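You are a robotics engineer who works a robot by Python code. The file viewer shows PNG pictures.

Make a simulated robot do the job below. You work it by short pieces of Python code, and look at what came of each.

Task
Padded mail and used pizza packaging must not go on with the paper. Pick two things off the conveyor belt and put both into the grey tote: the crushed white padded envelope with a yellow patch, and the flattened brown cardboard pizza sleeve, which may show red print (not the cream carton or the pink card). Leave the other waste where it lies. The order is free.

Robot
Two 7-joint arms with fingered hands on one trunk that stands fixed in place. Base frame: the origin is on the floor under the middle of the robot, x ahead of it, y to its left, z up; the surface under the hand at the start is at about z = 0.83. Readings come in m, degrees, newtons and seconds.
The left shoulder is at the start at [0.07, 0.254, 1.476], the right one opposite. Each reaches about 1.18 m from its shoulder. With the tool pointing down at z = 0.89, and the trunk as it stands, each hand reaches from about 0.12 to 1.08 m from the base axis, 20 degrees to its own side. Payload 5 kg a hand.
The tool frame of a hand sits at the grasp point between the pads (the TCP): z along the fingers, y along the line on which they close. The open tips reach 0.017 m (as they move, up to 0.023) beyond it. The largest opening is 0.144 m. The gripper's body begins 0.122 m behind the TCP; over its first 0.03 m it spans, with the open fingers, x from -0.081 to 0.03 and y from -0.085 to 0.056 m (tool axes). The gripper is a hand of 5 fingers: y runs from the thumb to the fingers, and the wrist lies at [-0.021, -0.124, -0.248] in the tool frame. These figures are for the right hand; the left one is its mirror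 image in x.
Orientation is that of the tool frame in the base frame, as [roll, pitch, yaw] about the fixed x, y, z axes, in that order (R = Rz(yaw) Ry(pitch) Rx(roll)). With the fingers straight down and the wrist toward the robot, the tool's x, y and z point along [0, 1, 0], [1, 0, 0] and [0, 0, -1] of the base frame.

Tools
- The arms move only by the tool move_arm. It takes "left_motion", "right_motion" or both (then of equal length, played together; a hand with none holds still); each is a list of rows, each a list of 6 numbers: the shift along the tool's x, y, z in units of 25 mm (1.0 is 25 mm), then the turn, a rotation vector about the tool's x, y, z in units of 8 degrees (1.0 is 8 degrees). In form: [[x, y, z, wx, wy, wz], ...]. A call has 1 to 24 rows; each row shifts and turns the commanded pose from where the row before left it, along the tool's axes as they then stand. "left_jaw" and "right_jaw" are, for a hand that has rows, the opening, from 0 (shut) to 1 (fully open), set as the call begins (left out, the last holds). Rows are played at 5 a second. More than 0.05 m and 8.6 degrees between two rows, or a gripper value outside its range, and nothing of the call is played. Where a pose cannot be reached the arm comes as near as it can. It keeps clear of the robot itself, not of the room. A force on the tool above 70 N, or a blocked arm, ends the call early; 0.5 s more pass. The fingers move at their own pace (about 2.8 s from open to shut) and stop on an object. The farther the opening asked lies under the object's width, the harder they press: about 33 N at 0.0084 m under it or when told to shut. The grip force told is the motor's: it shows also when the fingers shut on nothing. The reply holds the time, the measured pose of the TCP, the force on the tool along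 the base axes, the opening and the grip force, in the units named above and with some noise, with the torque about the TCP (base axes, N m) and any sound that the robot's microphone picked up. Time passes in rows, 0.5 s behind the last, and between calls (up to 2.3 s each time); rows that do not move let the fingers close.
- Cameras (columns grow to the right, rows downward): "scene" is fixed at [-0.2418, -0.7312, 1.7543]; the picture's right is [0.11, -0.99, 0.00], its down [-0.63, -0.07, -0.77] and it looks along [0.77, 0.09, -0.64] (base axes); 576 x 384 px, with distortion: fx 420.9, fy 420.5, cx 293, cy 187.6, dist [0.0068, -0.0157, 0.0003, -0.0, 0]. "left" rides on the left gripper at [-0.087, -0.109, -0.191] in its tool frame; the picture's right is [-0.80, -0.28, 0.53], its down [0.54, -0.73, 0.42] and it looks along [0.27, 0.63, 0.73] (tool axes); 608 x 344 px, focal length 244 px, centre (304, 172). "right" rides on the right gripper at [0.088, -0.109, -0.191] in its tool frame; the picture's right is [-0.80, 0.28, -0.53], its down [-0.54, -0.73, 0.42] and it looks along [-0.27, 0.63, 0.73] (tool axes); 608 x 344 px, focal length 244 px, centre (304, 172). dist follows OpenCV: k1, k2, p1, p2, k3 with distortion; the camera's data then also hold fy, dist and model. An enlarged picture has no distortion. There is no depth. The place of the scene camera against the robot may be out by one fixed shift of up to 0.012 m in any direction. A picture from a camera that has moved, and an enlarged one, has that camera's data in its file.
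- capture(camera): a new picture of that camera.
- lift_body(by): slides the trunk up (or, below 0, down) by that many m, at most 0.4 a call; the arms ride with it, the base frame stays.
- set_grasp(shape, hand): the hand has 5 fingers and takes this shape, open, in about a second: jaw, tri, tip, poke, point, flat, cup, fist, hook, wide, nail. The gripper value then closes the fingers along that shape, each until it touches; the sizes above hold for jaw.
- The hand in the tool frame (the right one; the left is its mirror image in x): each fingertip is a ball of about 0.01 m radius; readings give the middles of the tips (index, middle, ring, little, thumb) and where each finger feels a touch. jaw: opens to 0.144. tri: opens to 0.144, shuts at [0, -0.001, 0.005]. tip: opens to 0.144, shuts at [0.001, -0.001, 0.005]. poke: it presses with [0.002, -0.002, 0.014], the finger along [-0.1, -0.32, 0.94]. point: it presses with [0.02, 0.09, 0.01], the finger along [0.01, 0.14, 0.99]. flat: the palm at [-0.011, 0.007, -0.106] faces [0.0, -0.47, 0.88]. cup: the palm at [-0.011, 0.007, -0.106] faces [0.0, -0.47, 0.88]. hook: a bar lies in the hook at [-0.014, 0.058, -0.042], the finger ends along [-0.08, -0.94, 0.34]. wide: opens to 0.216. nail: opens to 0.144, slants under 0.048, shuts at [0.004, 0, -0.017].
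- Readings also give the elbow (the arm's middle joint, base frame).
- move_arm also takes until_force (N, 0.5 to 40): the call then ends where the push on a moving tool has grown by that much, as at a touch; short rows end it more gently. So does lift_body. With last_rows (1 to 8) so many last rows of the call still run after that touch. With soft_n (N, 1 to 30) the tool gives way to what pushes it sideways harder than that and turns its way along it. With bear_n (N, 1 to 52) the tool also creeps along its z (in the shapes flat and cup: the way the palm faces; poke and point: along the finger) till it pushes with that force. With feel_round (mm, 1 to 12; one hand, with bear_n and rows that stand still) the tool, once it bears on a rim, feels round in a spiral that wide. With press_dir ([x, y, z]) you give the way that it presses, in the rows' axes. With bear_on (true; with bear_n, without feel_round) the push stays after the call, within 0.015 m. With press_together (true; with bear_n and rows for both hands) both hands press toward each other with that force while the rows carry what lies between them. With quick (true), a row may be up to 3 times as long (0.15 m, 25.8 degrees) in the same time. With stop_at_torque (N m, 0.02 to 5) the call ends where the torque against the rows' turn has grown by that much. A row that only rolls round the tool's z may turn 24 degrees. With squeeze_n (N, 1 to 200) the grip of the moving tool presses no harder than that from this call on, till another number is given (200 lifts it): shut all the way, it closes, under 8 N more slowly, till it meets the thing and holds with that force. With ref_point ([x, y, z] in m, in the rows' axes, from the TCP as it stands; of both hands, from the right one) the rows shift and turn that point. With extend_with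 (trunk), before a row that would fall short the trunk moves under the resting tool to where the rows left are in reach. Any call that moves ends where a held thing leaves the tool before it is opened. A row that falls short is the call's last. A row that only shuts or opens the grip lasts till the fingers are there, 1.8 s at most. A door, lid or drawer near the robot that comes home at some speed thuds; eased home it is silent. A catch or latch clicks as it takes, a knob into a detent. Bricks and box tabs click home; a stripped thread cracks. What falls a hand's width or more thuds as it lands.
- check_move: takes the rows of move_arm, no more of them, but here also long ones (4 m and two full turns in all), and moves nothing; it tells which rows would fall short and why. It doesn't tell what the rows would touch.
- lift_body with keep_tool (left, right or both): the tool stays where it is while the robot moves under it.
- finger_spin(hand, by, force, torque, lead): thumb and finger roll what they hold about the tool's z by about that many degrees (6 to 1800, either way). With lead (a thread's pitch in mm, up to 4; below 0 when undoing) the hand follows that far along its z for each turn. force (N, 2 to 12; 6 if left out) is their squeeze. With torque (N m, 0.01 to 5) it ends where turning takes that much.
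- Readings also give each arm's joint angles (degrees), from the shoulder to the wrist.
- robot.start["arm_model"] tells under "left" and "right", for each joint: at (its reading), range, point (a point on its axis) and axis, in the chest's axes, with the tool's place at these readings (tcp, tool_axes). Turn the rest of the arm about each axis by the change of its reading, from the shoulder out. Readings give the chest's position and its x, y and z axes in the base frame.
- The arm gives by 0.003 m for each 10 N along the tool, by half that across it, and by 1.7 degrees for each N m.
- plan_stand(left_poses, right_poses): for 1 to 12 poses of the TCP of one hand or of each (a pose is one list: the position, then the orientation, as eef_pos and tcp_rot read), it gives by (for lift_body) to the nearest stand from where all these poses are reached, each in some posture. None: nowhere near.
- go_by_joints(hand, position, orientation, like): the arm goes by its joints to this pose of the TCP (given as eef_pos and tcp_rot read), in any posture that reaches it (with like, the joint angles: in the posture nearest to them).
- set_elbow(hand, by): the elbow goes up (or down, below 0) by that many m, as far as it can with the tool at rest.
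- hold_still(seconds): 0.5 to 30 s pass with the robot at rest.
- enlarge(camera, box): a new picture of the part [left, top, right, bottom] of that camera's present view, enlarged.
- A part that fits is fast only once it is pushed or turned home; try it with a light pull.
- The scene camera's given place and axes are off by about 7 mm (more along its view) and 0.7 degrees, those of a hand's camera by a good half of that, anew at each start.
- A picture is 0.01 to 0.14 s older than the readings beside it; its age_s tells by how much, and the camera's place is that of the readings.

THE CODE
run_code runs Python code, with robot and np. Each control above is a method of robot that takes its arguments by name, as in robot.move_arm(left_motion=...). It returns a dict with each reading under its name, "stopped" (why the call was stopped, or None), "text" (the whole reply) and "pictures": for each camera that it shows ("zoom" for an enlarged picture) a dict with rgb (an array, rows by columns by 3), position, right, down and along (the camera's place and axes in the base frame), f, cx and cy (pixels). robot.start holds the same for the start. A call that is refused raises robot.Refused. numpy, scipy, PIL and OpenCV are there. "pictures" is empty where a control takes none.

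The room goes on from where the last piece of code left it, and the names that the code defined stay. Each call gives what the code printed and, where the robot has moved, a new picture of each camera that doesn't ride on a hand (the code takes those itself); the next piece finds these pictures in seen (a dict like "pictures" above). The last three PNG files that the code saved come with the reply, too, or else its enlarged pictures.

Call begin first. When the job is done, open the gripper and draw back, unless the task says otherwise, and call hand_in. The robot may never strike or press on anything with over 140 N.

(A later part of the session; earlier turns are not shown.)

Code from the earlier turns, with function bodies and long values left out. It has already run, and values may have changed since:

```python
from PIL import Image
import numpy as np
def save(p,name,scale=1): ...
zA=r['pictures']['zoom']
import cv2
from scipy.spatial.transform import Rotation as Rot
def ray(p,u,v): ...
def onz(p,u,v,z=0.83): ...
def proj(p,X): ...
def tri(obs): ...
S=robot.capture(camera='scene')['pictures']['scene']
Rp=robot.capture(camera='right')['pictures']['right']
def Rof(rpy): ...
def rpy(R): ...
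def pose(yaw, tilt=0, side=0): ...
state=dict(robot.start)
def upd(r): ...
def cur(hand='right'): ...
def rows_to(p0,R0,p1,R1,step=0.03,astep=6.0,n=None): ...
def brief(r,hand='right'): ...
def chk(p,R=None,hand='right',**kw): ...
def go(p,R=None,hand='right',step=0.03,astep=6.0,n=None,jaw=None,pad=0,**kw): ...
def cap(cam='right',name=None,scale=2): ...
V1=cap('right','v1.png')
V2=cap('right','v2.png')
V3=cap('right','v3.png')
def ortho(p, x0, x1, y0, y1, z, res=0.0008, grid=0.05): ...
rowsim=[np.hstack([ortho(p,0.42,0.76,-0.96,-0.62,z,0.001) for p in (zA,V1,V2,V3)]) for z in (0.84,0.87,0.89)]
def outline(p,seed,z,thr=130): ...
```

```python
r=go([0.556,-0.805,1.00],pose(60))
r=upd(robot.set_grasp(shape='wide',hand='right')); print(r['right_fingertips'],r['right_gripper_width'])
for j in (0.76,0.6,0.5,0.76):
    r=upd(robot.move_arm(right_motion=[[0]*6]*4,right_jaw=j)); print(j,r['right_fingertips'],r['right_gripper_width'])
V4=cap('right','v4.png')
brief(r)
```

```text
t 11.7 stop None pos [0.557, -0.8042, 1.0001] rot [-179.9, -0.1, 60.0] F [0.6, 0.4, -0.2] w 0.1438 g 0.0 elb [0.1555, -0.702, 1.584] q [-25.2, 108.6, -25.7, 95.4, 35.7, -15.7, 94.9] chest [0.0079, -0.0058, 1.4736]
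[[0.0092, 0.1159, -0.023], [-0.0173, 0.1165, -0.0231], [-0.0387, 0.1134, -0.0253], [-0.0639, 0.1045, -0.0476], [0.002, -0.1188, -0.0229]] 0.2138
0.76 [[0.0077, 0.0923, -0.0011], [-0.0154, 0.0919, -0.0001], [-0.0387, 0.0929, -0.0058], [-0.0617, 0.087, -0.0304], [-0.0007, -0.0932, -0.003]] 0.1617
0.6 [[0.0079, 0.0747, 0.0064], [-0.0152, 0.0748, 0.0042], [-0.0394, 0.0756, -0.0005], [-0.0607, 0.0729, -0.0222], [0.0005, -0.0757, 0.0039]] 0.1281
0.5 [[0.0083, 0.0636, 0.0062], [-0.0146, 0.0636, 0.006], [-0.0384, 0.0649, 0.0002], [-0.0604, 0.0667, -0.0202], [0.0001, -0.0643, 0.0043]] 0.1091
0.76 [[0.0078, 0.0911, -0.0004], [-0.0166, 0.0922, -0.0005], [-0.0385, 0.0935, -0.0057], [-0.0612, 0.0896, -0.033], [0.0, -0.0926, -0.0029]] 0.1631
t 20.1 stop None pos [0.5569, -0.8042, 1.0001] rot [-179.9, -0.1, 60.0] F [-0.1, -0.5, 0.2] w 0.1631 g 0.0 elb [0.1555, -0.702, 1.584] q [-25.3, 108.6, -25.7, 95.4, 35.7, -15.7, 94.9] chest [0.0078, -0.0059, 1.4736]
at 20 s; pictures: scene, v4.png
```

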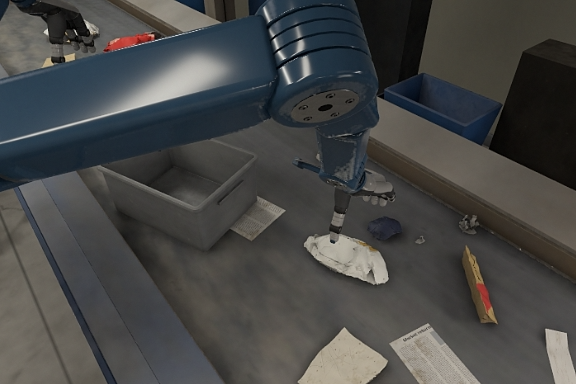

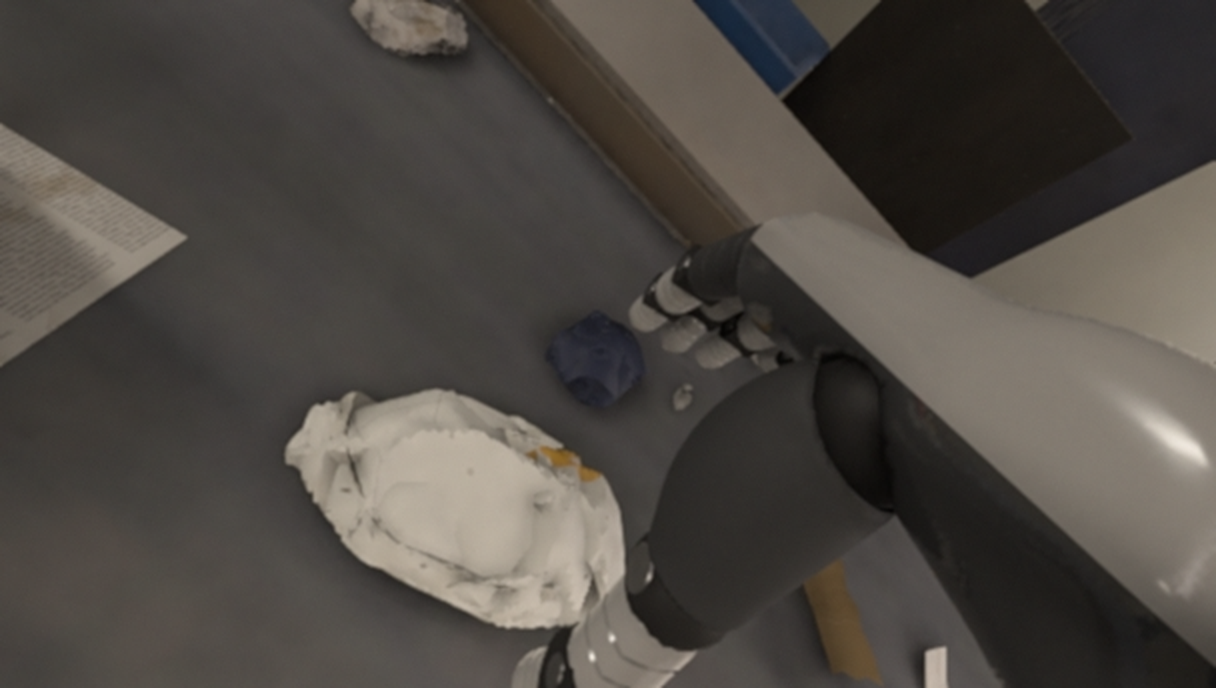

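```python
def ortho_tips(p,box,z,P,R,tips,res=0.0007):
    x0,x1,y0,y1=box
    im=ortho(p,x0,x1,y0,y1,z,res)
    for t in tips:
        X=np.array(P)+R.apply(t)
        cv2.circle(im,(int((y1-X[1])/res),int((x1-X[0])/res)),int(0.01/res),(255,0,0),1)
    cv2.circle(im,(int((y1-P[1])/res),int((x1-P[0])/res)),3,(255,0,255),-1)
    return im
tips=state['right_fingertips']
box=(0.42,0.76,-0.97,-0.65)
Image.fromarray(np.hstack([ortho_tips(p,box,0.85,[0.556,-0.803,0.85],pose(60),tips) for p in (V1,V2,V4)])).save('o.png')
print('spot',tri([(V1,348/2,405/2),(V2,202/2,526/2),(V4,470/2,471/2)]))
print('yellow',tri([(V1,450/2,447/2),(V2,348/2,482/2),(V4,590/2,474/2)]))
```

```text
spot (array([ 0.5738, -0.7813,  0.88  ]), [0.0022, 0.0019, 0.0011])
yellow (array([ 0.57  , -0.8763,  0.8721]), [0.003, 0.0021, 0.0012])
at 20 s; pictures: o.png
```

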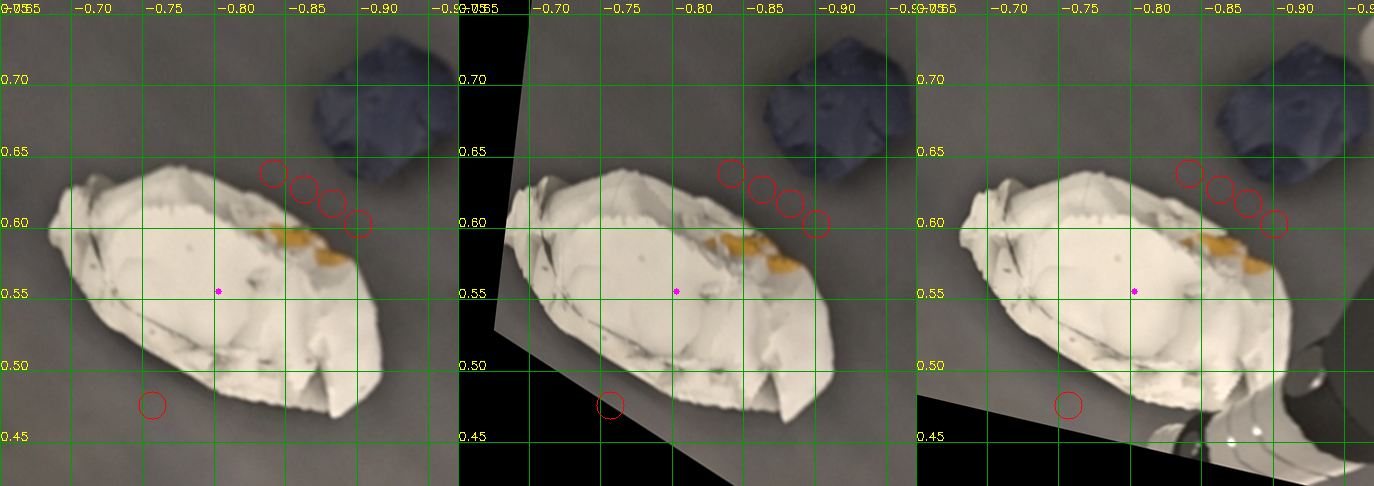

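```python
r=go([0.559,-0.795,0.92],pose(60),step=0.02)
r=go([0.559,-0.795,0.851],pose(60),step=0.008,until_force=4)
print(r['text'])
V5=cap('right','v5.png')
r2=robot.enlarge(camera='scene',box=[280,180,430,300]); save(r2['pictures']['zoom'],'a.png',2)
```

```text
t 21.8 stop None pos [0.5597, -0.7965, 0.921] rot [179.9, 0.1, 59.9] F [-0.2, -0.5, -0.1] w 0.1631 g 0.1 elb [0.145, -0.718, 1.4943] q [-46.1, 98.8, -2.2, 90.6, 32.2, -19.8, 89.9] chest [0.0058, -0.005, 1.4694]
t 25.1 stop None pos [0.5588, -0.7937, 0.8753] rot [179.9, 0.1, 59.9] F [-0.3, 0.6, 1.9] w 0.1631 g 0.1 elb [0.2405, -0.6873, 1.5113] q [-65.2, 111.7, -1.1, 87.0, -7.7, -16.8, 145.6] chest [0.0074, -0.0058, 1.4712]
clock: 25.1
left_eef_pos: [0.8065, -0.0211, 1.2928]
left_tcp_rot: [-180.0, -0.1, 90.1]
left_ft_force: [-0.7, 0.1, -0.2]
left_ft_torque: [0.0, -0.01, 0.02]
left_gripper_width: 0.1436
left_grasp_force: 0.1
left_shape: jaw
left_fingertips: [[-0.0091, 0.0813, 0.0046], [0.0163, 0.0825, 0.006], [0.0383, 0.0827, -0.0003], [0.0609, 0.08, -0.0266], [0.001, -0.0827, 0.0027]]
left_joint angles: [59.1, 4.0, -37.1, 95.6, 17.2, -110.3, 40.3]
left_elbow: [0.4846, 0.2625, 1.2539]
right_eef_pos: [0.5588, -0.7937, 0.8753]
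right_tcp_rot: [179.9, 0.1, 59.9]
right_ft_force: [-0.3, 0.6, 1.9]
right_ft_torque: [0.0, -0.02, 0.01]
right_gripper_width: 0.1631
right_grasp_force: 0.1
right_shape: wide
right_fingertips: [[0.0078, 0.0911, -0.0004], [-0.0166, 0.0922, -0.0005], [-0.0385, 0.0935, -0.0057], [-0.0612, 0.0896, -0.033], [0.0, -0.0926, -0.0029]]
right_joint angles: [-65.2, 111.7, -1.1, 87.0, -7.7, -16.8, 145.6]
right_elbow: [0.2405, -0.6873, 1.5113]
right hand out of reach, approached as far as the arm can: row 7 (row 7: joint 1 at its end (1 is at the shoulder); short by 0.007 m and 0.0 degrees)
right joints allow a turn about the tool's z of: [0.0, 0.0]
trunk travel left (down, up): [-0.568, 0.372]
chest position: [0.0074, -0.0058, 1.4712]
chest axes: [[1.0, 0.0001, -0.0054], [0.0, 1.0, 0.0032], [0.0054, -0.0032, 1.0]]
at 25 s; pictures: scene, v5.png, a.png
```

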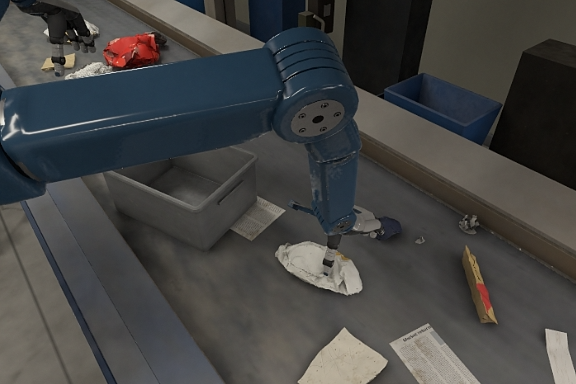

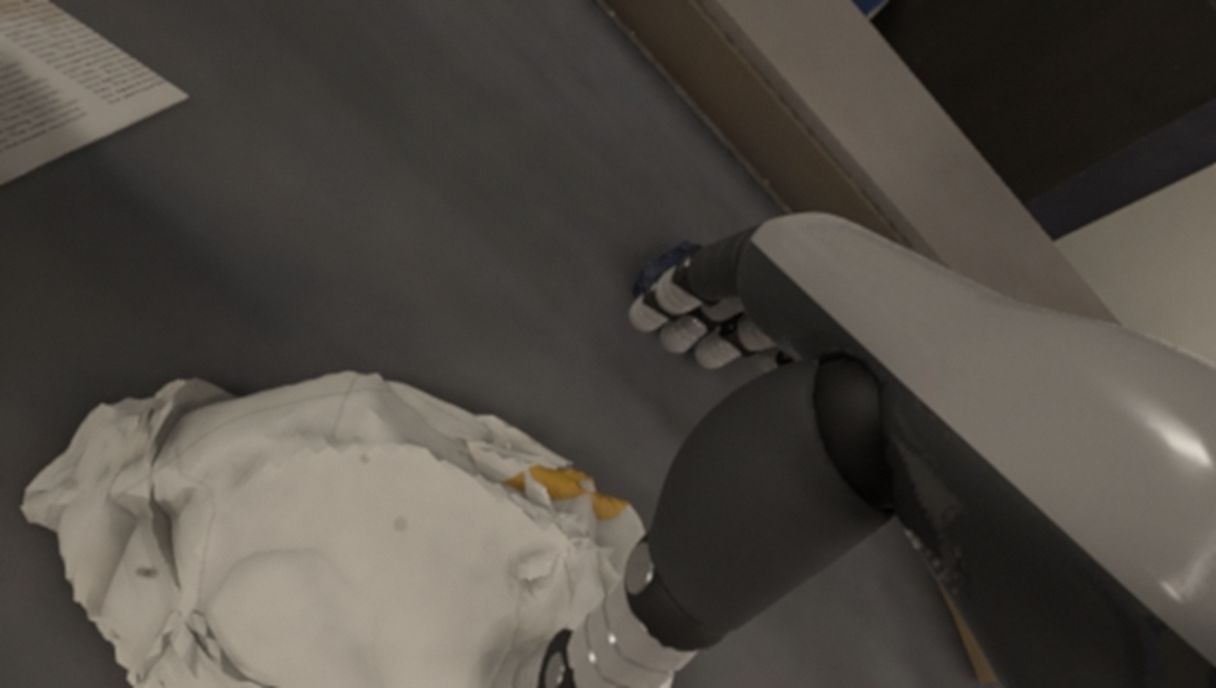

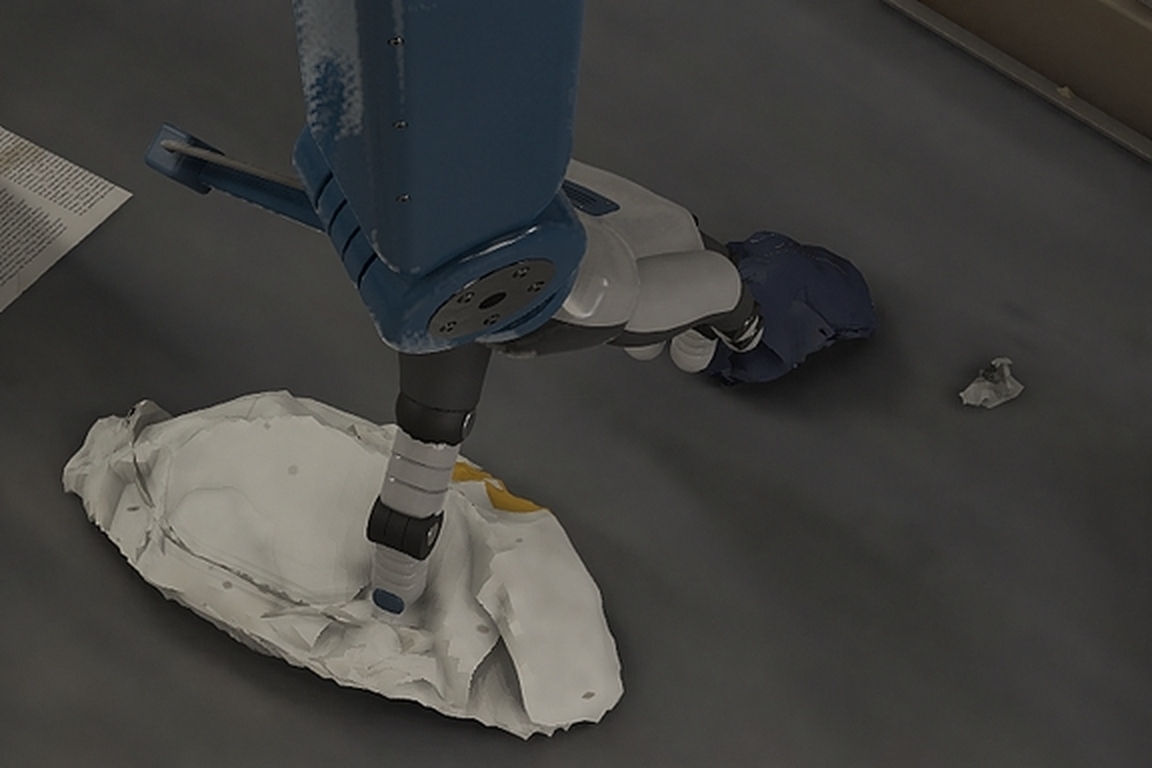

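```python
r=upd(robot.lift_body(by=0.15)); print(r['text'])
V6=cap('right','v6.png')
S1=cap('scene')
a=np.asarray(S['rgb']).astype(float);b=np.asarray(S1['rgb']).astype(float)
Image.fromarray(((a+b)/2).astype(np.uint8)).resize((1152,768),Image.LANCZOS).save('d.png')
```

```text
clock: 27.6
left_eef_pos: [0.8053, -0.0226, 1.4434]
left_tcp_rot: [-180.0, -0.1, 90.1]
left_ft_force: [0.2, -0.2, 0.2]
left_ft_torque: [0.01, 0.03, 0.03]
left_gripper_width: 0.1436
left_grasp_force: 0.0
left_shape: jaw
left_fingertips: [[-0.0091, 0.0813, 0.0046], [0.0163, 0.0825, 0.006], [0.0383, 0.0827, -0.0003], [0.0609, 0.08, -0.0266], [0.001, -0.0827, 0.0027]]
left_joint angles: [59.2, 3.9, -36.9, 95.7, 17.1, -110.6, 40.2]
left_elbow: [0.4848, 0.2651, 1.4049]
right_eef_pos: [0.5586, -0.7946, 1.0242]
right_tcp_rot: [179.9, 0.1, 59.9]
right_ft_force: [0.2, -0.1, 0.5]
right_ft_torque: [0.0, 0.0, -0.01]
right_gripper_width: 0.1631
right_grasp_force: 0.0
right_shape: wide
right_fingertips: [[0.0078, 0.0911, -0.0004], [-0.0166, 0.0922, -0.0005], [-0.0385, 0.0935, -0.0057], [-0.0612, 0.0896, -0.033], [0.0, -0.0926, -0.0029]]
right_joint angles: [-64.5, 111.5, -1.5, 87.2, -7.3, -16.8, 145.0]
right_elbow: [0.2372, -0.6909, 1.6596]
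trunk travel left (down, up): [-0.718, 0.222]
chest position: [0.008, -0.0058, 1.6188]
chest axes: [[1.0, 0.0, -0.0056], [0.0, 1.0, 0.0035], [0.0056, -0.0035, 1.0]]
at 28 s; pictures: scene, v6.png, d.png
```

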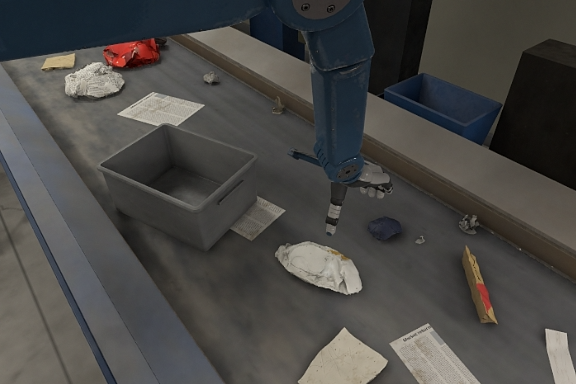

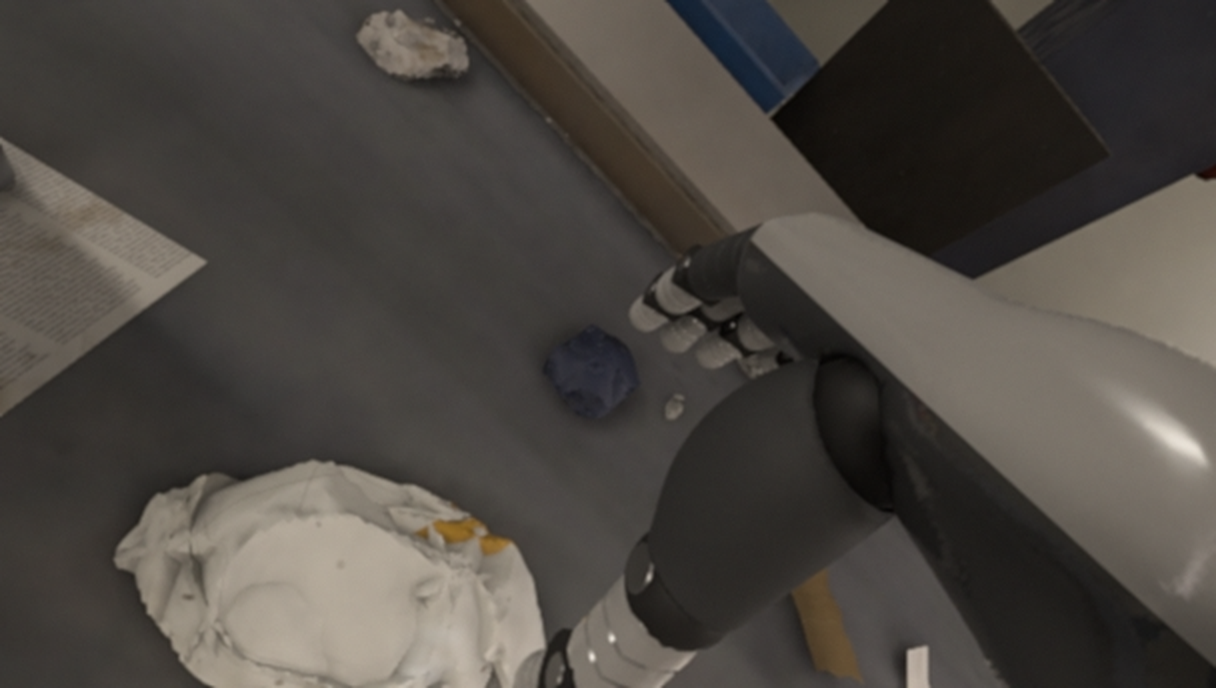

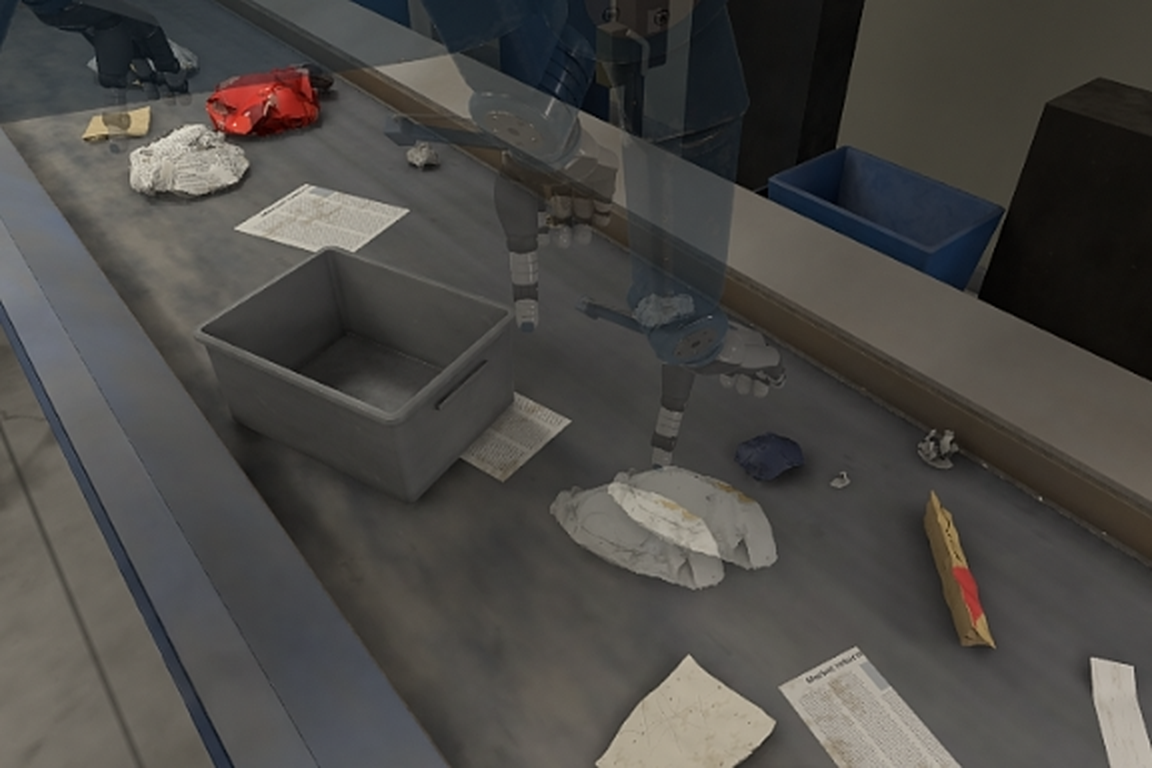

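```python
from scipy.optimize import least_squares
AM=robot.start['arm_model']['right']
q0=np.array(AM['at']);PT=np.array(AM['point']);AX=np.array(AM['axis']);AX/=np.linalg.norm(AX,axis=1)[:,None];RG=np.array(AM['range'])
TA=np.array(AM['tool_axes']).T
def fk(q,chest=None,CA=None):
    R=np.eye(3);t=np.zeros(3);pts=[];axs=[]
    for i in range(7):
        pts.append(R@PT[i]+t);axs.append(R@AX[i])
        Ri=Rot.from_rotvec(AX[i]*np.radians(q[i]-q0[i])).as_matrix()
        t=R@(PT[i]-Ri@PT[i])+t;R=R@Ri
    c=np.array(state['chest position'] if chest is None else chest);C=np.array(state['chest axes']).T if CA is None else CA
    return C@(R@np.array(AM['tcp'])+t)+c, Rot.from_matrix(C@R@TA), np.array(pts)@C.T+c, np.array(axs)@C.T
p,R,pts,axs=fk(state['right_joint angles']);print(p,rpy(R),pts[3],state['right_eef_pos'],state['right_elbow'])
def sig(q):
    p,R,pts,axs=fk(q)
    J=np.vstack([np.cross(axs,p-pts).T,0.3*axs.T]);return np.linalg.svd(J)[1][-1]
def ik(P,R,cz,seed,fix=None):
    chest=[0.008,-0.005,cz]
    def f(q):
        p,Rq,_,_=fk(q,chest)
        e=list(p-P)+list(0.3*(R.inv()*Rq).as_rotvec())
        e.append(0 if fix is None else (q[fix[0]]-fix[1])*0.003)
        return e
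    s=least_squares(f,np.clip(seed,RG[:,0]+1,RG[:,1]-1),bounds=(RG[:,0],RG[:,1]),max_nfev=60)
    return s.x,np.linalg.norm(s.fun)
def fam(P,R,cz):
    rng=np.random.default_rng(0)
    for q1 in (-40,-20,0,20,40,60,80):
        out=[]
        for seed in ([q1,60,-40,70,0,-50,60],[q1,70,-60,70,60,40,20],[q1,70,-60,70,-90,-40,120]):
            q,e=ik(np.array(P),R,cz,np.array(seed,float),(0,q1))
            if e<1e-3 and not any(np.abs(q-o).max()<3 for o in out):
                out.append(q);print('  ',q.round(0),'elbow',fk(q,[0.008,-0.005,cz])[2][3].round(2),'sig',round(sig(q),3))
for cz in (1.40,1.28):
    print('env',cz);fam([0.51,-0.74,0.85],pose(60),cz)
for tilt in (10,25):
    print('slv',tilt);fam([0.51,-1.14,0.85],pose(5,tilt),1.18)
```

```text
[ 0.5535 -0.7926  1.0292] [179.5836   0.0296  59.9518] [ 0.2399 -0.6918  1.6601] [0.5586, -0.7946, 1.0242] [0.2372, -0.6909, 1.6596]
env 1.4
   [-40. 107. -19. 102.   5. -24. 127.] elbow [ 0.18 -0.71  1.47] sig 0.077
   [-20.  98. -30. 102.  20. -26. 101.] elbow [ 0.11 -0.72  1.43] sig 0.048
   [ -0.  95. -46. 102.  24. -28.  93.] elbow [ 0.1  -0.72  1.41] sig 0.053
   [ 20.  94. -65. 102.  26. -28.  89.] elbow [ 0.09 -0.72  1.4 ] sig 0.058
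   [ 40.  93. -84. 102.  27. -29.  87.] elbow [ 0.08 -0.72  1.4 ] sig 0.061
   [  60.   93. -102.  102.   28.  -30.   85.] elbow [ 0.07 -0.72  1.39] sig 0.063
   [  80.   94. -121.  102.   29.  -30.   82.] elbow [ 0.07 -0.72  1.38] sig 0.065
env 1.28
   [-40. 136. -37. 110. 147.  24.   9.] elbow [ 0.3  -0.59  1.51] sig 0.096
   [-20. 120. -37. 110.  11. -19. 128.] elbow [ 0.17 -0.67  1.47] sig 0.091
   [  0. 110. -45. 110.  34. -25.  93.] elbow [ 0.1  -0.7   1.41] sig 0.062
   [ 20. 105. -58. 110.  42. -30.  79.] elbow [ 0.06 -0.72  1.37] sig 0.063
   [ 40. 103. -73. 110.  45. -34.  71.] elbow [ 0.03 -0.72  1.34] sig 0.07
   [ 60. 102. -90. 110.  47. -37.  66.] elbow [ 0.02 -0.72  1.31] sig 0.077
   [  80.  103. -106.  110.   48.  -40.   61.] elbow [ 0.   -0.72  1.28] sig 0.084
slv 10
   [ 20.  81. -20.  54.  41. -60.  66.] elbow [ 0.13 -0.72  1.11] sig 0.053
   [ 40.  85. -49.  54.  48. -57.  70.] elbow [ 0.13 -0.72  1.14] sig 0.08
   [ 60.  86. -72.  54.  51. -55.  71.] elbow [ 0.14 -0.72  1.15] sig 0.091
   [ 80.  86. -95.  54.  53. -54.  72.] elbow [ 0.14 -0.72  1.16] sig 0.091
slv 25
   [-40.  95.  10.  65.  34. -52. 101.] elbow [ 0.13 -0.72  1.2 ] sig 0.045
   [-40. 108. -10.  65.  45. -44. 115.] elbow [ 0.19 -0.7   1.26] sig 0.067
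   [ -0.  86. -15.  65.  26. -57.  91.] elbow [ 0.1  -0.72  1.14] sig 0.047
   [ 20.  88. -39.  65.  28. -56.  94.] elbow [ 0.11 -0.72  1.15] sig 0.085
   [ 40.  88. -60.  65.  29. -56.  95.] elbow [ 0.11 -0.72  1.16] sig 0.104
   [ 60.  89. -81.  65.  30. -55.  95.] elbow [ 0.11 -0.72  1.16] sig 0.111
   [  80.   89. -102.   65.   30.  -55.   96.] elbow [ 0.11 -0.72  1.16] sig 0.114
at 28 s; pictures: none, as the robot has not moved
```

```python
pl,Rl=cur('left')
rr=chk([0.88,0.15,pl[2]+0.24],pose(90,35),hand='left')
if 'every row' in rr['text']:
    r=go([0.88,0.15,pl[2]+0.24],pose(90,35),hand='left')
chk([0.47,-0.80,1.22],pose(60))
```

```text
11 every row is in reach
left fingertips at the last pose, as now bent (base frame): [[0.948, 0.144, 1.728], [0.949, 0.169, 1.727], [0.947, 0.192, 1.733], [0.929, 0.214, 1.752], [0.812, 0.153, 1.635]]
t 31.0 stop None pos [0.8785, 0.151, 1.6835] rot [145.1, 0.0, 89.7] F [0.3, 0.0, -0.6] w 0.1437 g 0.2 elb [0.4835, 0.4417, 1.506] q [70.8, 26.2, -36.1, 106.6, 20.2, -89.0, 39.3] chest [0.0081, -0.004, 1.6184]
8 every row is in reach
right fingertips at the last pose, as now bent (base frame): [[0.552, -0.839, 1.219], [0.541, -0.861, 1.218], [0.531, -0.881, 1.224], [0.517, -0.899, 1.251], [0.389, -0.755, 1.221]]
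at 31 s; pictures: scene
```

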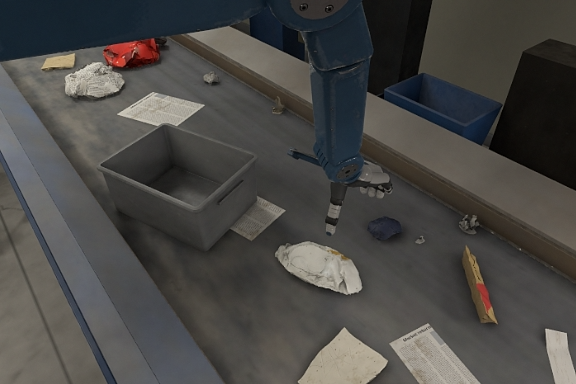

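```python
r=go([0.50,-0.80,1.20],pose(60),step=0.02)
r=go([0.46,-0.80,1.20],pose(60),step=0.02)
r=upd(robot.lift_body(by=-0.15)); brief(r)
V7=cap('right','v7.png')
tips=state['right_fingertips']
box=(0.36,0.70,-0.90,-0.58)
Image.fromarray(np.hstack([ortho_tips(p,box,0.85,[0.51,-0.74,0.85],pose(60),tips) for p in (V6,V7)])).save('o.png')
```

```text
t 34.3 stop None pos [0.5009, -0.7998, 1.1979] rot [179.9, 0.1, 59.9] F [0.6, -0.1, 0.1] w 0.1631 g 0.1 elb [0.1692, -0.6648, 1.8207] q [-19.7, 121.3, -41.7, 104.2, -6.7, -12.2, 145.7] chest [0.0079, -0.004, 1.6203]
t 35.5 stop None pos [0.4615, -0.8002, 1.2] rot [-179.8, -0.3, 59.9] F [-0.5, -0.6, 0.0] w 0.1631 g 0.1 elb [0.133, -0.6704, 1.8301] q [-11.3, 120.6, -50.1, 107.2, -11.5, -12.4, 147.0] chest [0.0074, -0.0047, 1.6213]
t 37.9 stop None pos [0.4592, -0.8001, 1.051] rot [-179.8, -0.3, 59.9] F [0.1, -0.1, -1.2] w 0.1631 g 0.1 elb [0.1335, -0.6691, 1.6783] q [-11.1, 120.7, -50.3, 107.2, -11.2, -12.1, 146.7] chest [0.006, -0.0023, 1.4698]
at 38 s; pictures: scene, v7.png, o.png
```

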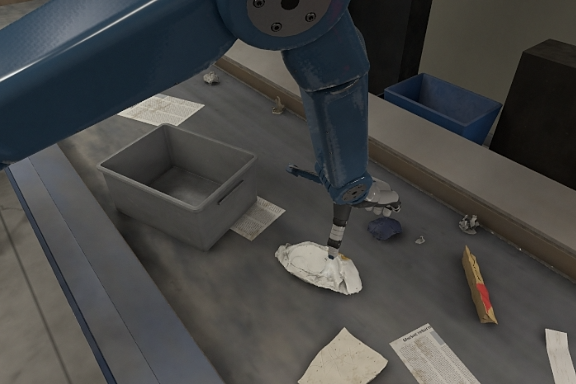

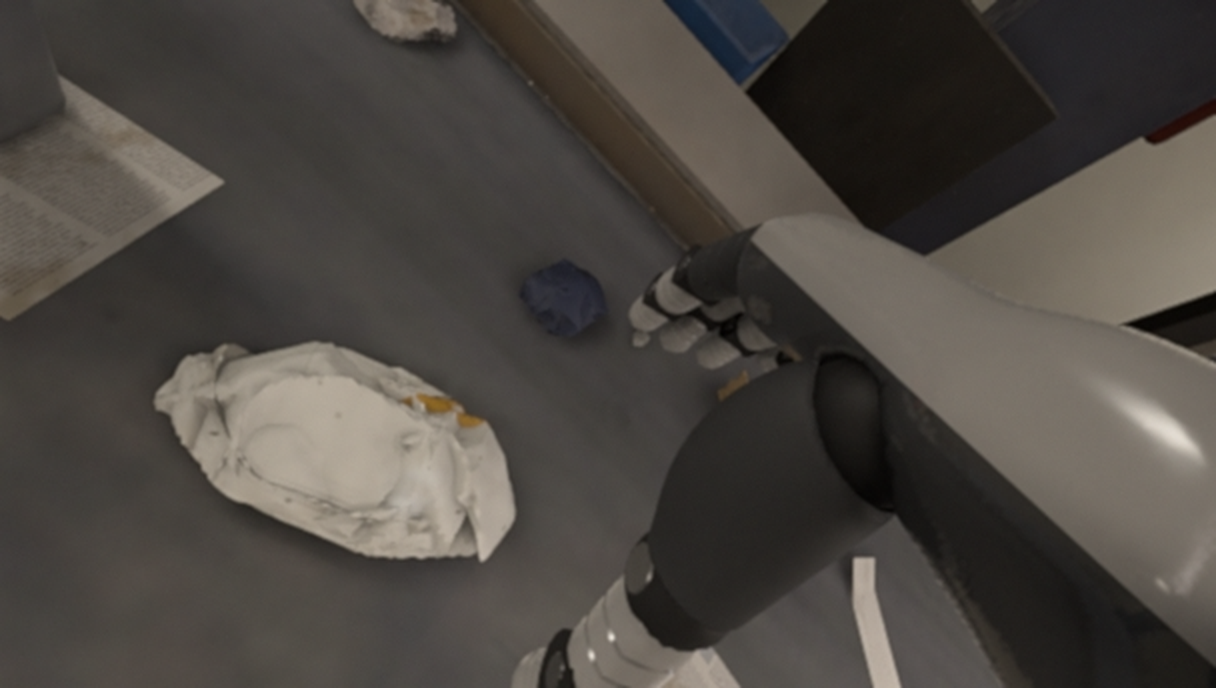

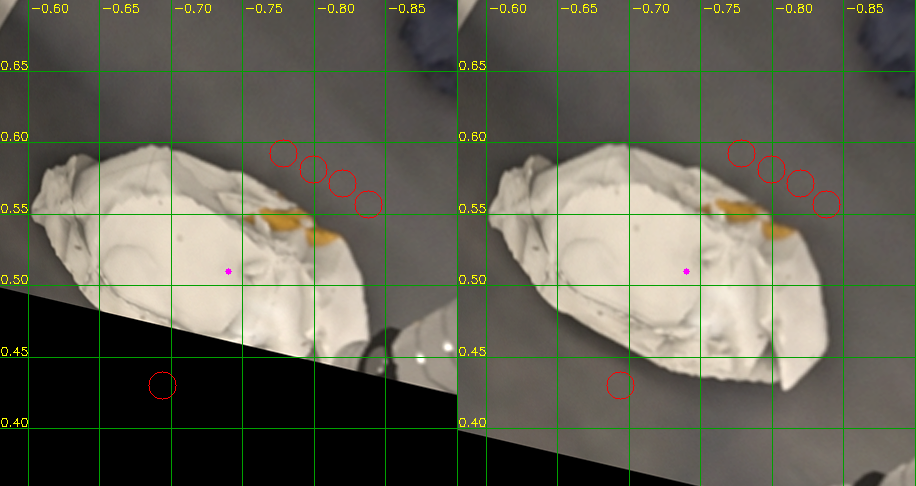

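```python
P=outline(V7,(170,220),0.855,120)[:,:2]
M=cv2.moments(P.astype(np.float32)); c=np.array([M['m10'],M['m01']])/M['m00']; print('centroid',c)
for yaw in (58,62,66):
    t=np.array([np.cos(np.radians(yaw)),np.sin(np.radians(yaw))]); n=np.array([t[1],-t[0]])
    a=(P-c)@t;b=(P-c)@n
    print(yaw,[(x,float(b[abs(a-x)<0.006].min().round(3)),float(b[abs(a-x)<0.006].max().round(3))) for x in (-0.06,-0.04,-0.02,0,0.02,0.04)])
r=go([0.517,-0.723,1.05],pose(61),step=0.015,jaw=0.8,pad=3)
r=upd(robot.lift_body(by=-0.12)); brief(r); print(r['right_fingertips'])
V8=cap('right','v8.png')
p,R=cur()
Image.fromarray(np.hstack([ortho_tips(v,box,0.85,[p[0],p[1],0.85],R,state['right_fingertips']) for v in (V7,V8)])).save('o.png')
```

```text
centroid [ 0.5129 -0.7259]
58 [(-0.06, -0.054, 0.066), (-0.04, -0.06, 0.066), (-0.02, -0.062, 0.068), (0, -0.063, 0.068), (0.02, -0.064, 0.068), (0.04, -0.065, 0.061)]
62 [(-0.06, -0.056, 0.06), (-0.04, -0.063, 0.064), (-0.02, -0.063, 0.067), (0, -0.063, 0.068), (0.02, -0.063, 0.068), (0.04, -0.062, 0.063)]
66 [(-0.06, -0.059, 0.056), (-0.04, -0.064, 0.061), (-0.02, -0.065, 0.066), (0, -0.063, 0.069), (0.02, -0.061, 0.066), (0.04, -0.06, 0.065)]
t 41.1 stop None pos [0.5186, -0.7242, 1.0507] rot [179.8, 0.0, 61.3] F [-0.3, 1.1, 0.4] w 0.1725 g 0.0 elb [0.2077, -0.6443, 1.6956] q [-25.5, 126.1, -35.8, 112.3, -4.0, -19.4, 147.8] chest [0.0073, -0.0032, 1.4689]
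t 43.1 stop None pos [0.5181, -0.724, 0.9295] rot [179.8, 0.0, 61.3] F [0.4, 0.5, 0.3] w 0.1725 g 0.0 elb [0.2097, -0.6434, 1.5717] q [-25.9, 125.9, -35.5, 112.1, -4.0, -19.6, 147.7] chest [0.0062, -0.003, 1.3526]
[[0.0085, 0.0959, -0.0044], [-0.0164, 0.0956, -0.0027], [-0.0391, 0.0972, -0.0091], [-0.0608, 0.0938, -0.0358], [0.0012, -0.0969, -0.0059]]
at 43 s; pictures: scene, v8.png, o.png
```

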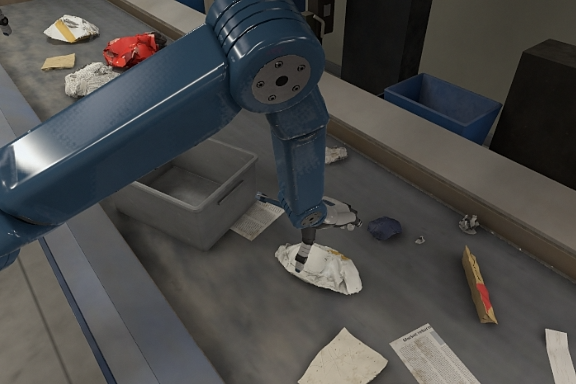

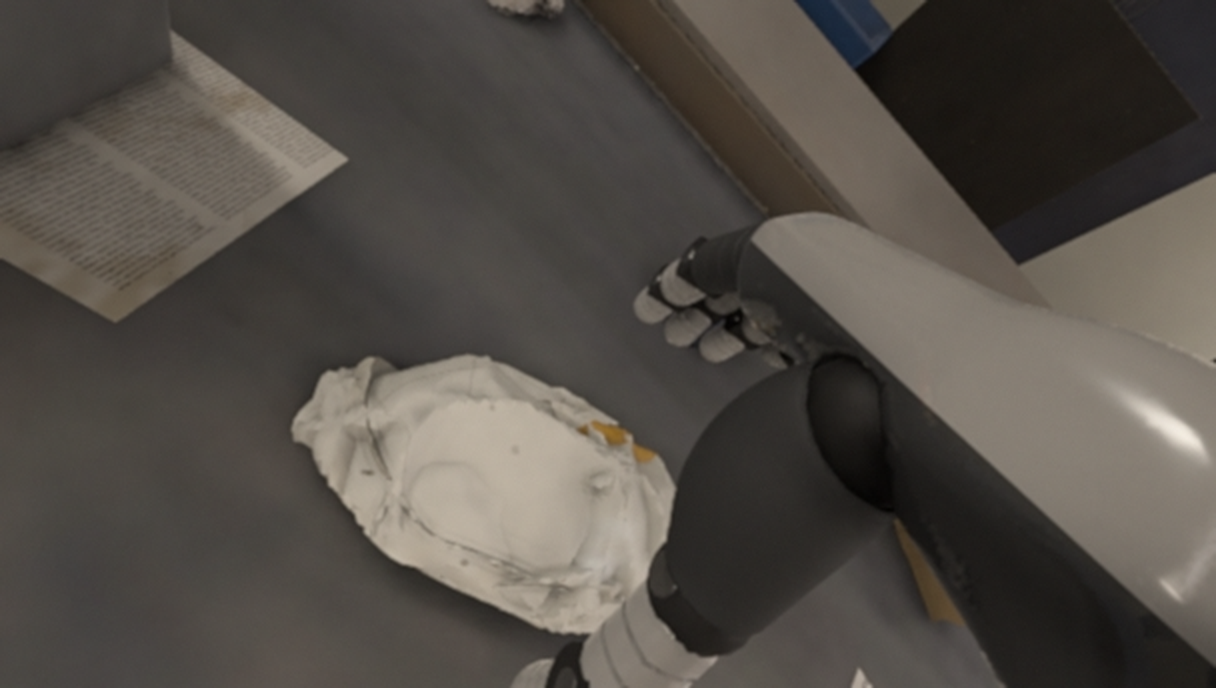

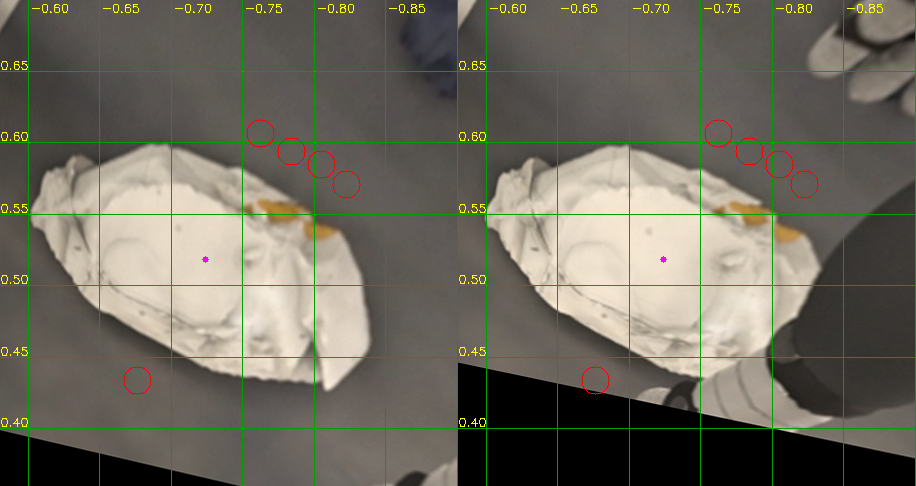

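```python
r=upd(robot.lift_body(by=-0.079,until_force=4)); brief(r)
V9=cap('right','v9.png')
r2=robot.enlarge(camera='scene',box=[240,190,390,310]); save(r2['pictures']['zoom'],'a.png',2)
r2=robot.enlarge(camera='scene',box=[24,10,120,74]); save(r2['pictures']['zoom'],'b.png',1)
```

```text
t 48.7 stop None pos [0.5188, -0.7241, 0.8507] rot [179.8, 0.0, 61.3] F [0.0, -0.9, -0.4] w 0.1725 g 0.0 elb [0.2115, -0.646, 1.495] q [-26.1, 125.9, -35.4, 112.1, -4.1, -19.7, 147.9] chest [0.007, -0.002, 1.2748]
at 49 s; pictures: scene, v9.png, a.png, b.png
```

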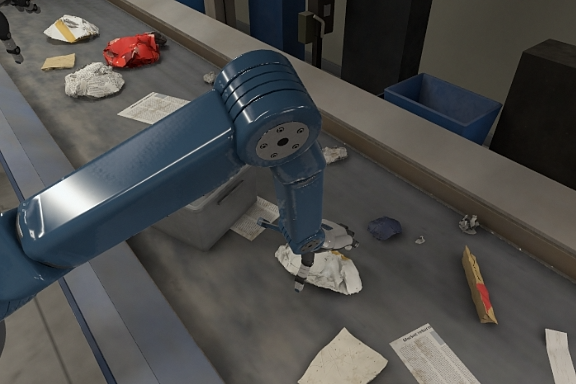

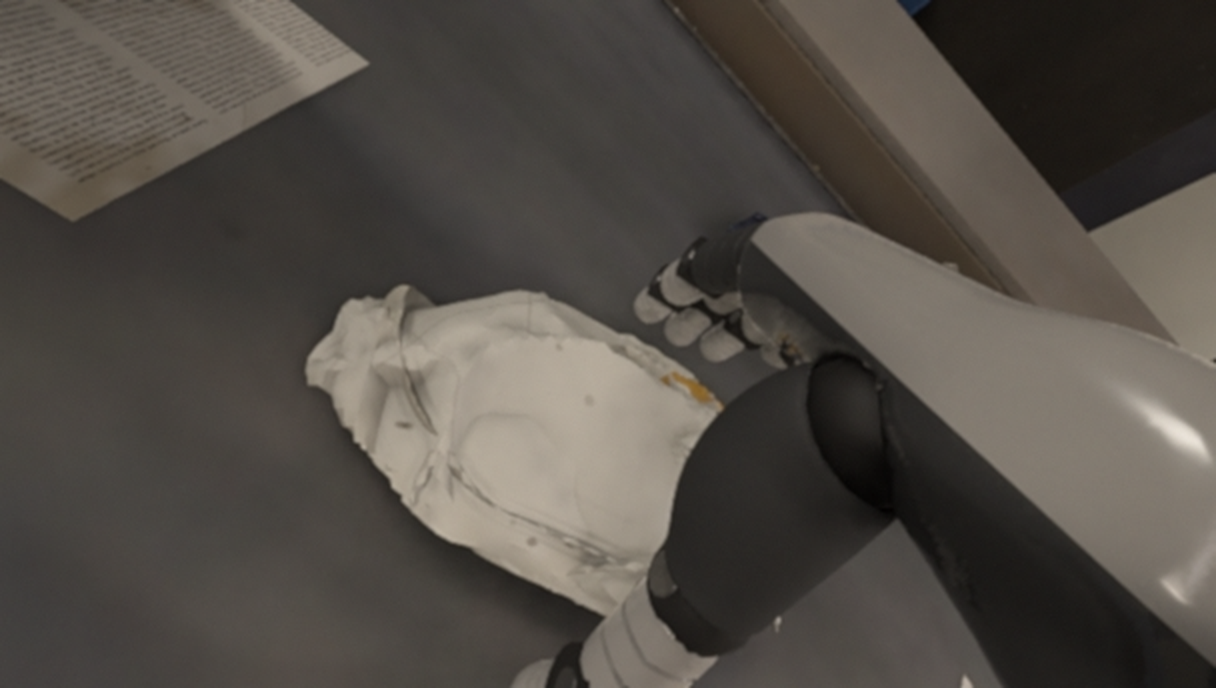

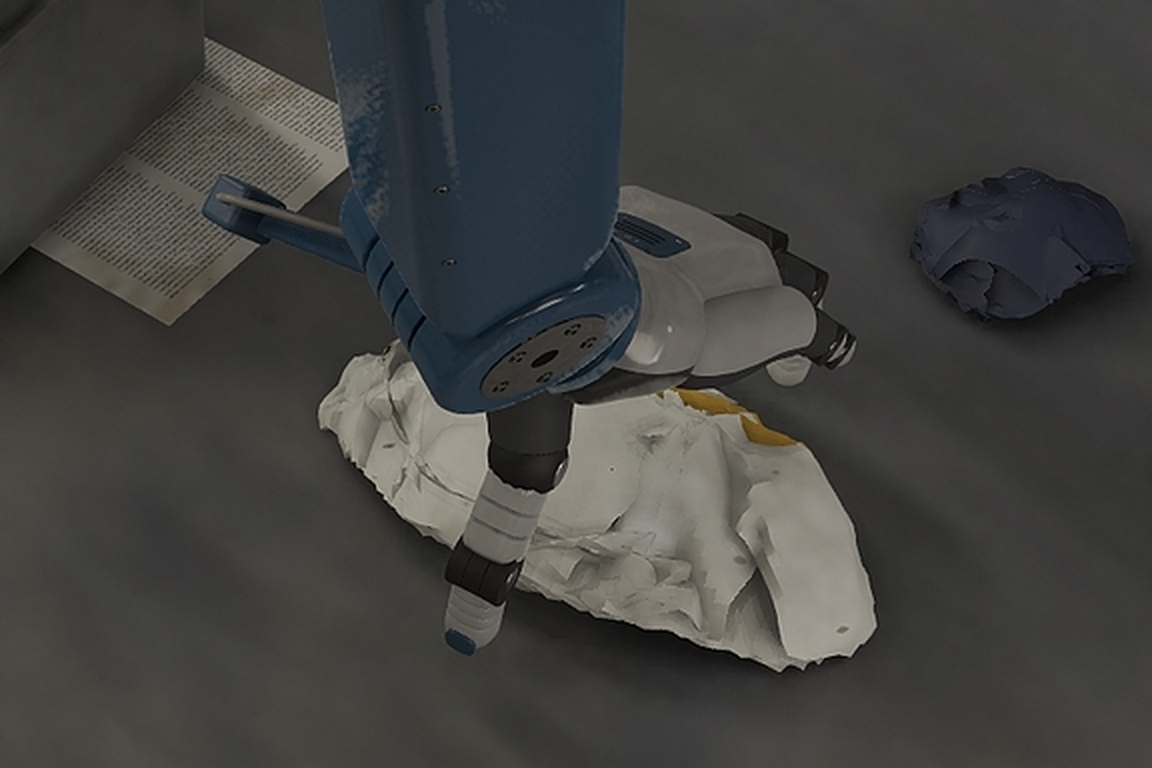

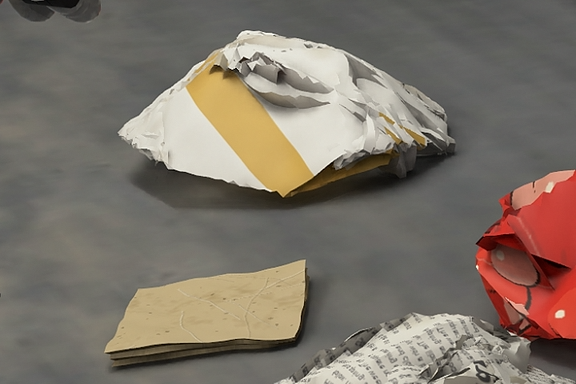

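```python
r=upd(robot.move_arm(right_motion=[[0]*6]*10,right_jaw=0.0,squeeze_n=14)); print(r['text'])
V10=cap('right','v10.png')
```

```text
clock: 52.9
left_eef_pos: [0.8791, 0.1512, 1.3335]
left_tcp_rot: [145.0, -0.1, 89.7]
left_ft_force: [1.0, -0.3, -0.2]
left_mean force: [-0.07, 0.03, 0.0]
left_ft_torque: [0.01, -0.02, -0.03]
left_gripper_width: 0.1437
left_grasp_force: 0.0
left_shape: jaw
left_fingertips: [[-0.0091, 0.0813, 0.0046], [0.0163, 0.0825, 0.006], [0.0383, 0.0827, -0.0003], [0.0612, 0.0798, -0.0265], [0.001, -0.0827, 0.0027]]
left_joint angles: [70.7, 26.5, -36.8, 106.5, 20.2, -88.6, 39.8]
left_elbow: [0.4846, 0.4434, 1.1609]
right_eef_pos: [0.5188, -0.7241, 0.8507]
right_tcp_rot: [179.8, 0.0, 61.2]
right_ft_force: [0.9, 0.8, -0.4]
right_mean force: [0.08, 0.16, -0.09]
right_ft_torque: [0.02, 0.01, 0.01]
right_gripper_width: 0.0769
right_grasp_force: 0.1
right_shape: wide
right_fingertips: [[0.0078, 0.0508, 0.0051], [-0.0156, 0.0368, 0.0067], [-0.0395, 0.0362, -0.0006], [-0.0609, 0.0814, -0.0283], [-0.0003, -0.0541, 0.0037]]
right_joint angles: [-26.1, 125.9, -35.4, 112.1, -4.1, -19.7, 147.9]
right_elbow: [0.2084, -0.6434, 1.4977]
right joints allow a turn about the tool's z of: [170.0, -360.0]
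trunk travel left (down, up): [-0.369, 0.571]
chest position: [0.007, -0.0019, 1.2748]
chest axes: [[1.0, 0.0, -0.0051], [0.0, 1.0, 0.002], [0.0051, -0.002, 1.0]]
at 53 s; pictures: scene, v10.png
```

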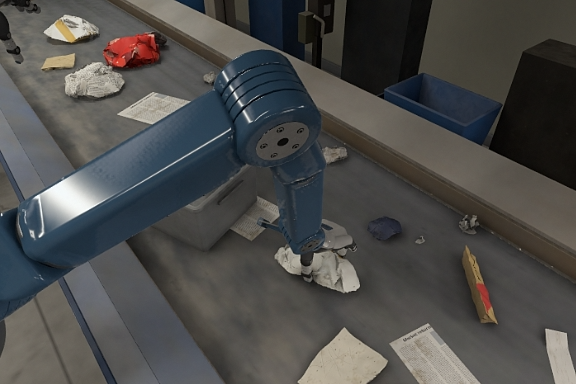

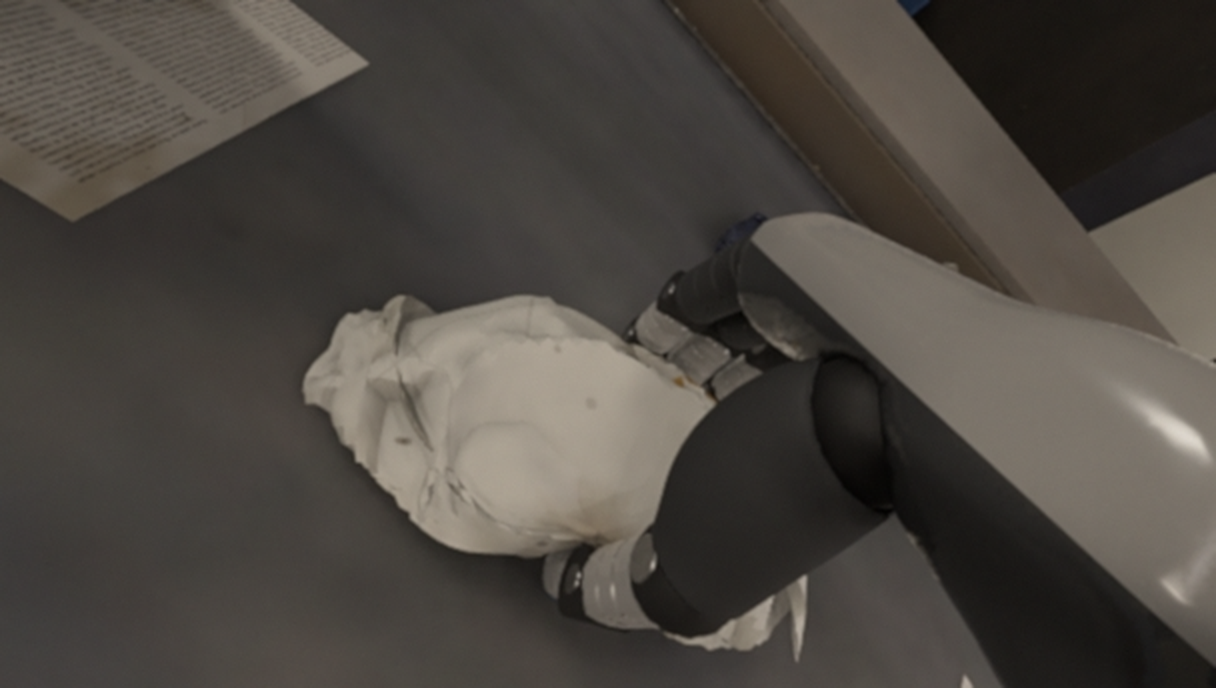

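```python
r=upd(robot.move_arm(right_motion=[[0]*6]*8,right_jaw=0.0,squeeze_n=14)); brief(r); print([l for l in r['text'].split('\n') if 'right' in l])
V10=cap('right','v10.png')
r2=robot.enlarge(camera='scene',box=[240,190,390,310]); save(r2['pictures']['zoom'],'a.png',2)
```

```text
t 57.7 stop None pos [0.5188, -0.724, 0.8507] rot [179.8, 0.0, 61.2] F [0.3, 0.4, 0.8] w 0.0 g 14.4 elb [0.2084, -0.6434, 1.4977] q [-26.1, 125.9, -35.4, 112.1, -4.1, -19.7, 147.9] chest [0.007, -0.0019, 1.2748]
['right_eef_pos: [0.5188, -0.724, 0.8507]', 'right_tcp_rot: [179.8, 0.0, 61.2]', 'right_ft_force: [0.3, 0.4, 0.8]', 'right_mean force: [-0.07, -0.2, -0.01]', 'right_ft_torque: [-0.01, -0.01, 0.03]', 'right_gripper_width: 0.0', 'right_grasp_force: 14.4', 'right_shape: wide', 'right_fingertips: [[0.0086, 0.0024, 0.0065], [-0.0152, -0.0009, 0.004], [-0.0389, 0.0031, 0.0008], [-0.0602, 0.0753, -0.023], [-0.0004, -0.0113, 0.003]]', 'right_joint angles: [-26.1, 125.9, -35.4, 112.1, -4.1, -19.7, 147.9]', 'right_elbow: [0.2084, -0.6434, 1.4977]', "right joints allow a turn about the tool's z of: [170.0, -360.0]"]
at 59 s; pictures: scene, v10.png, a.png
```

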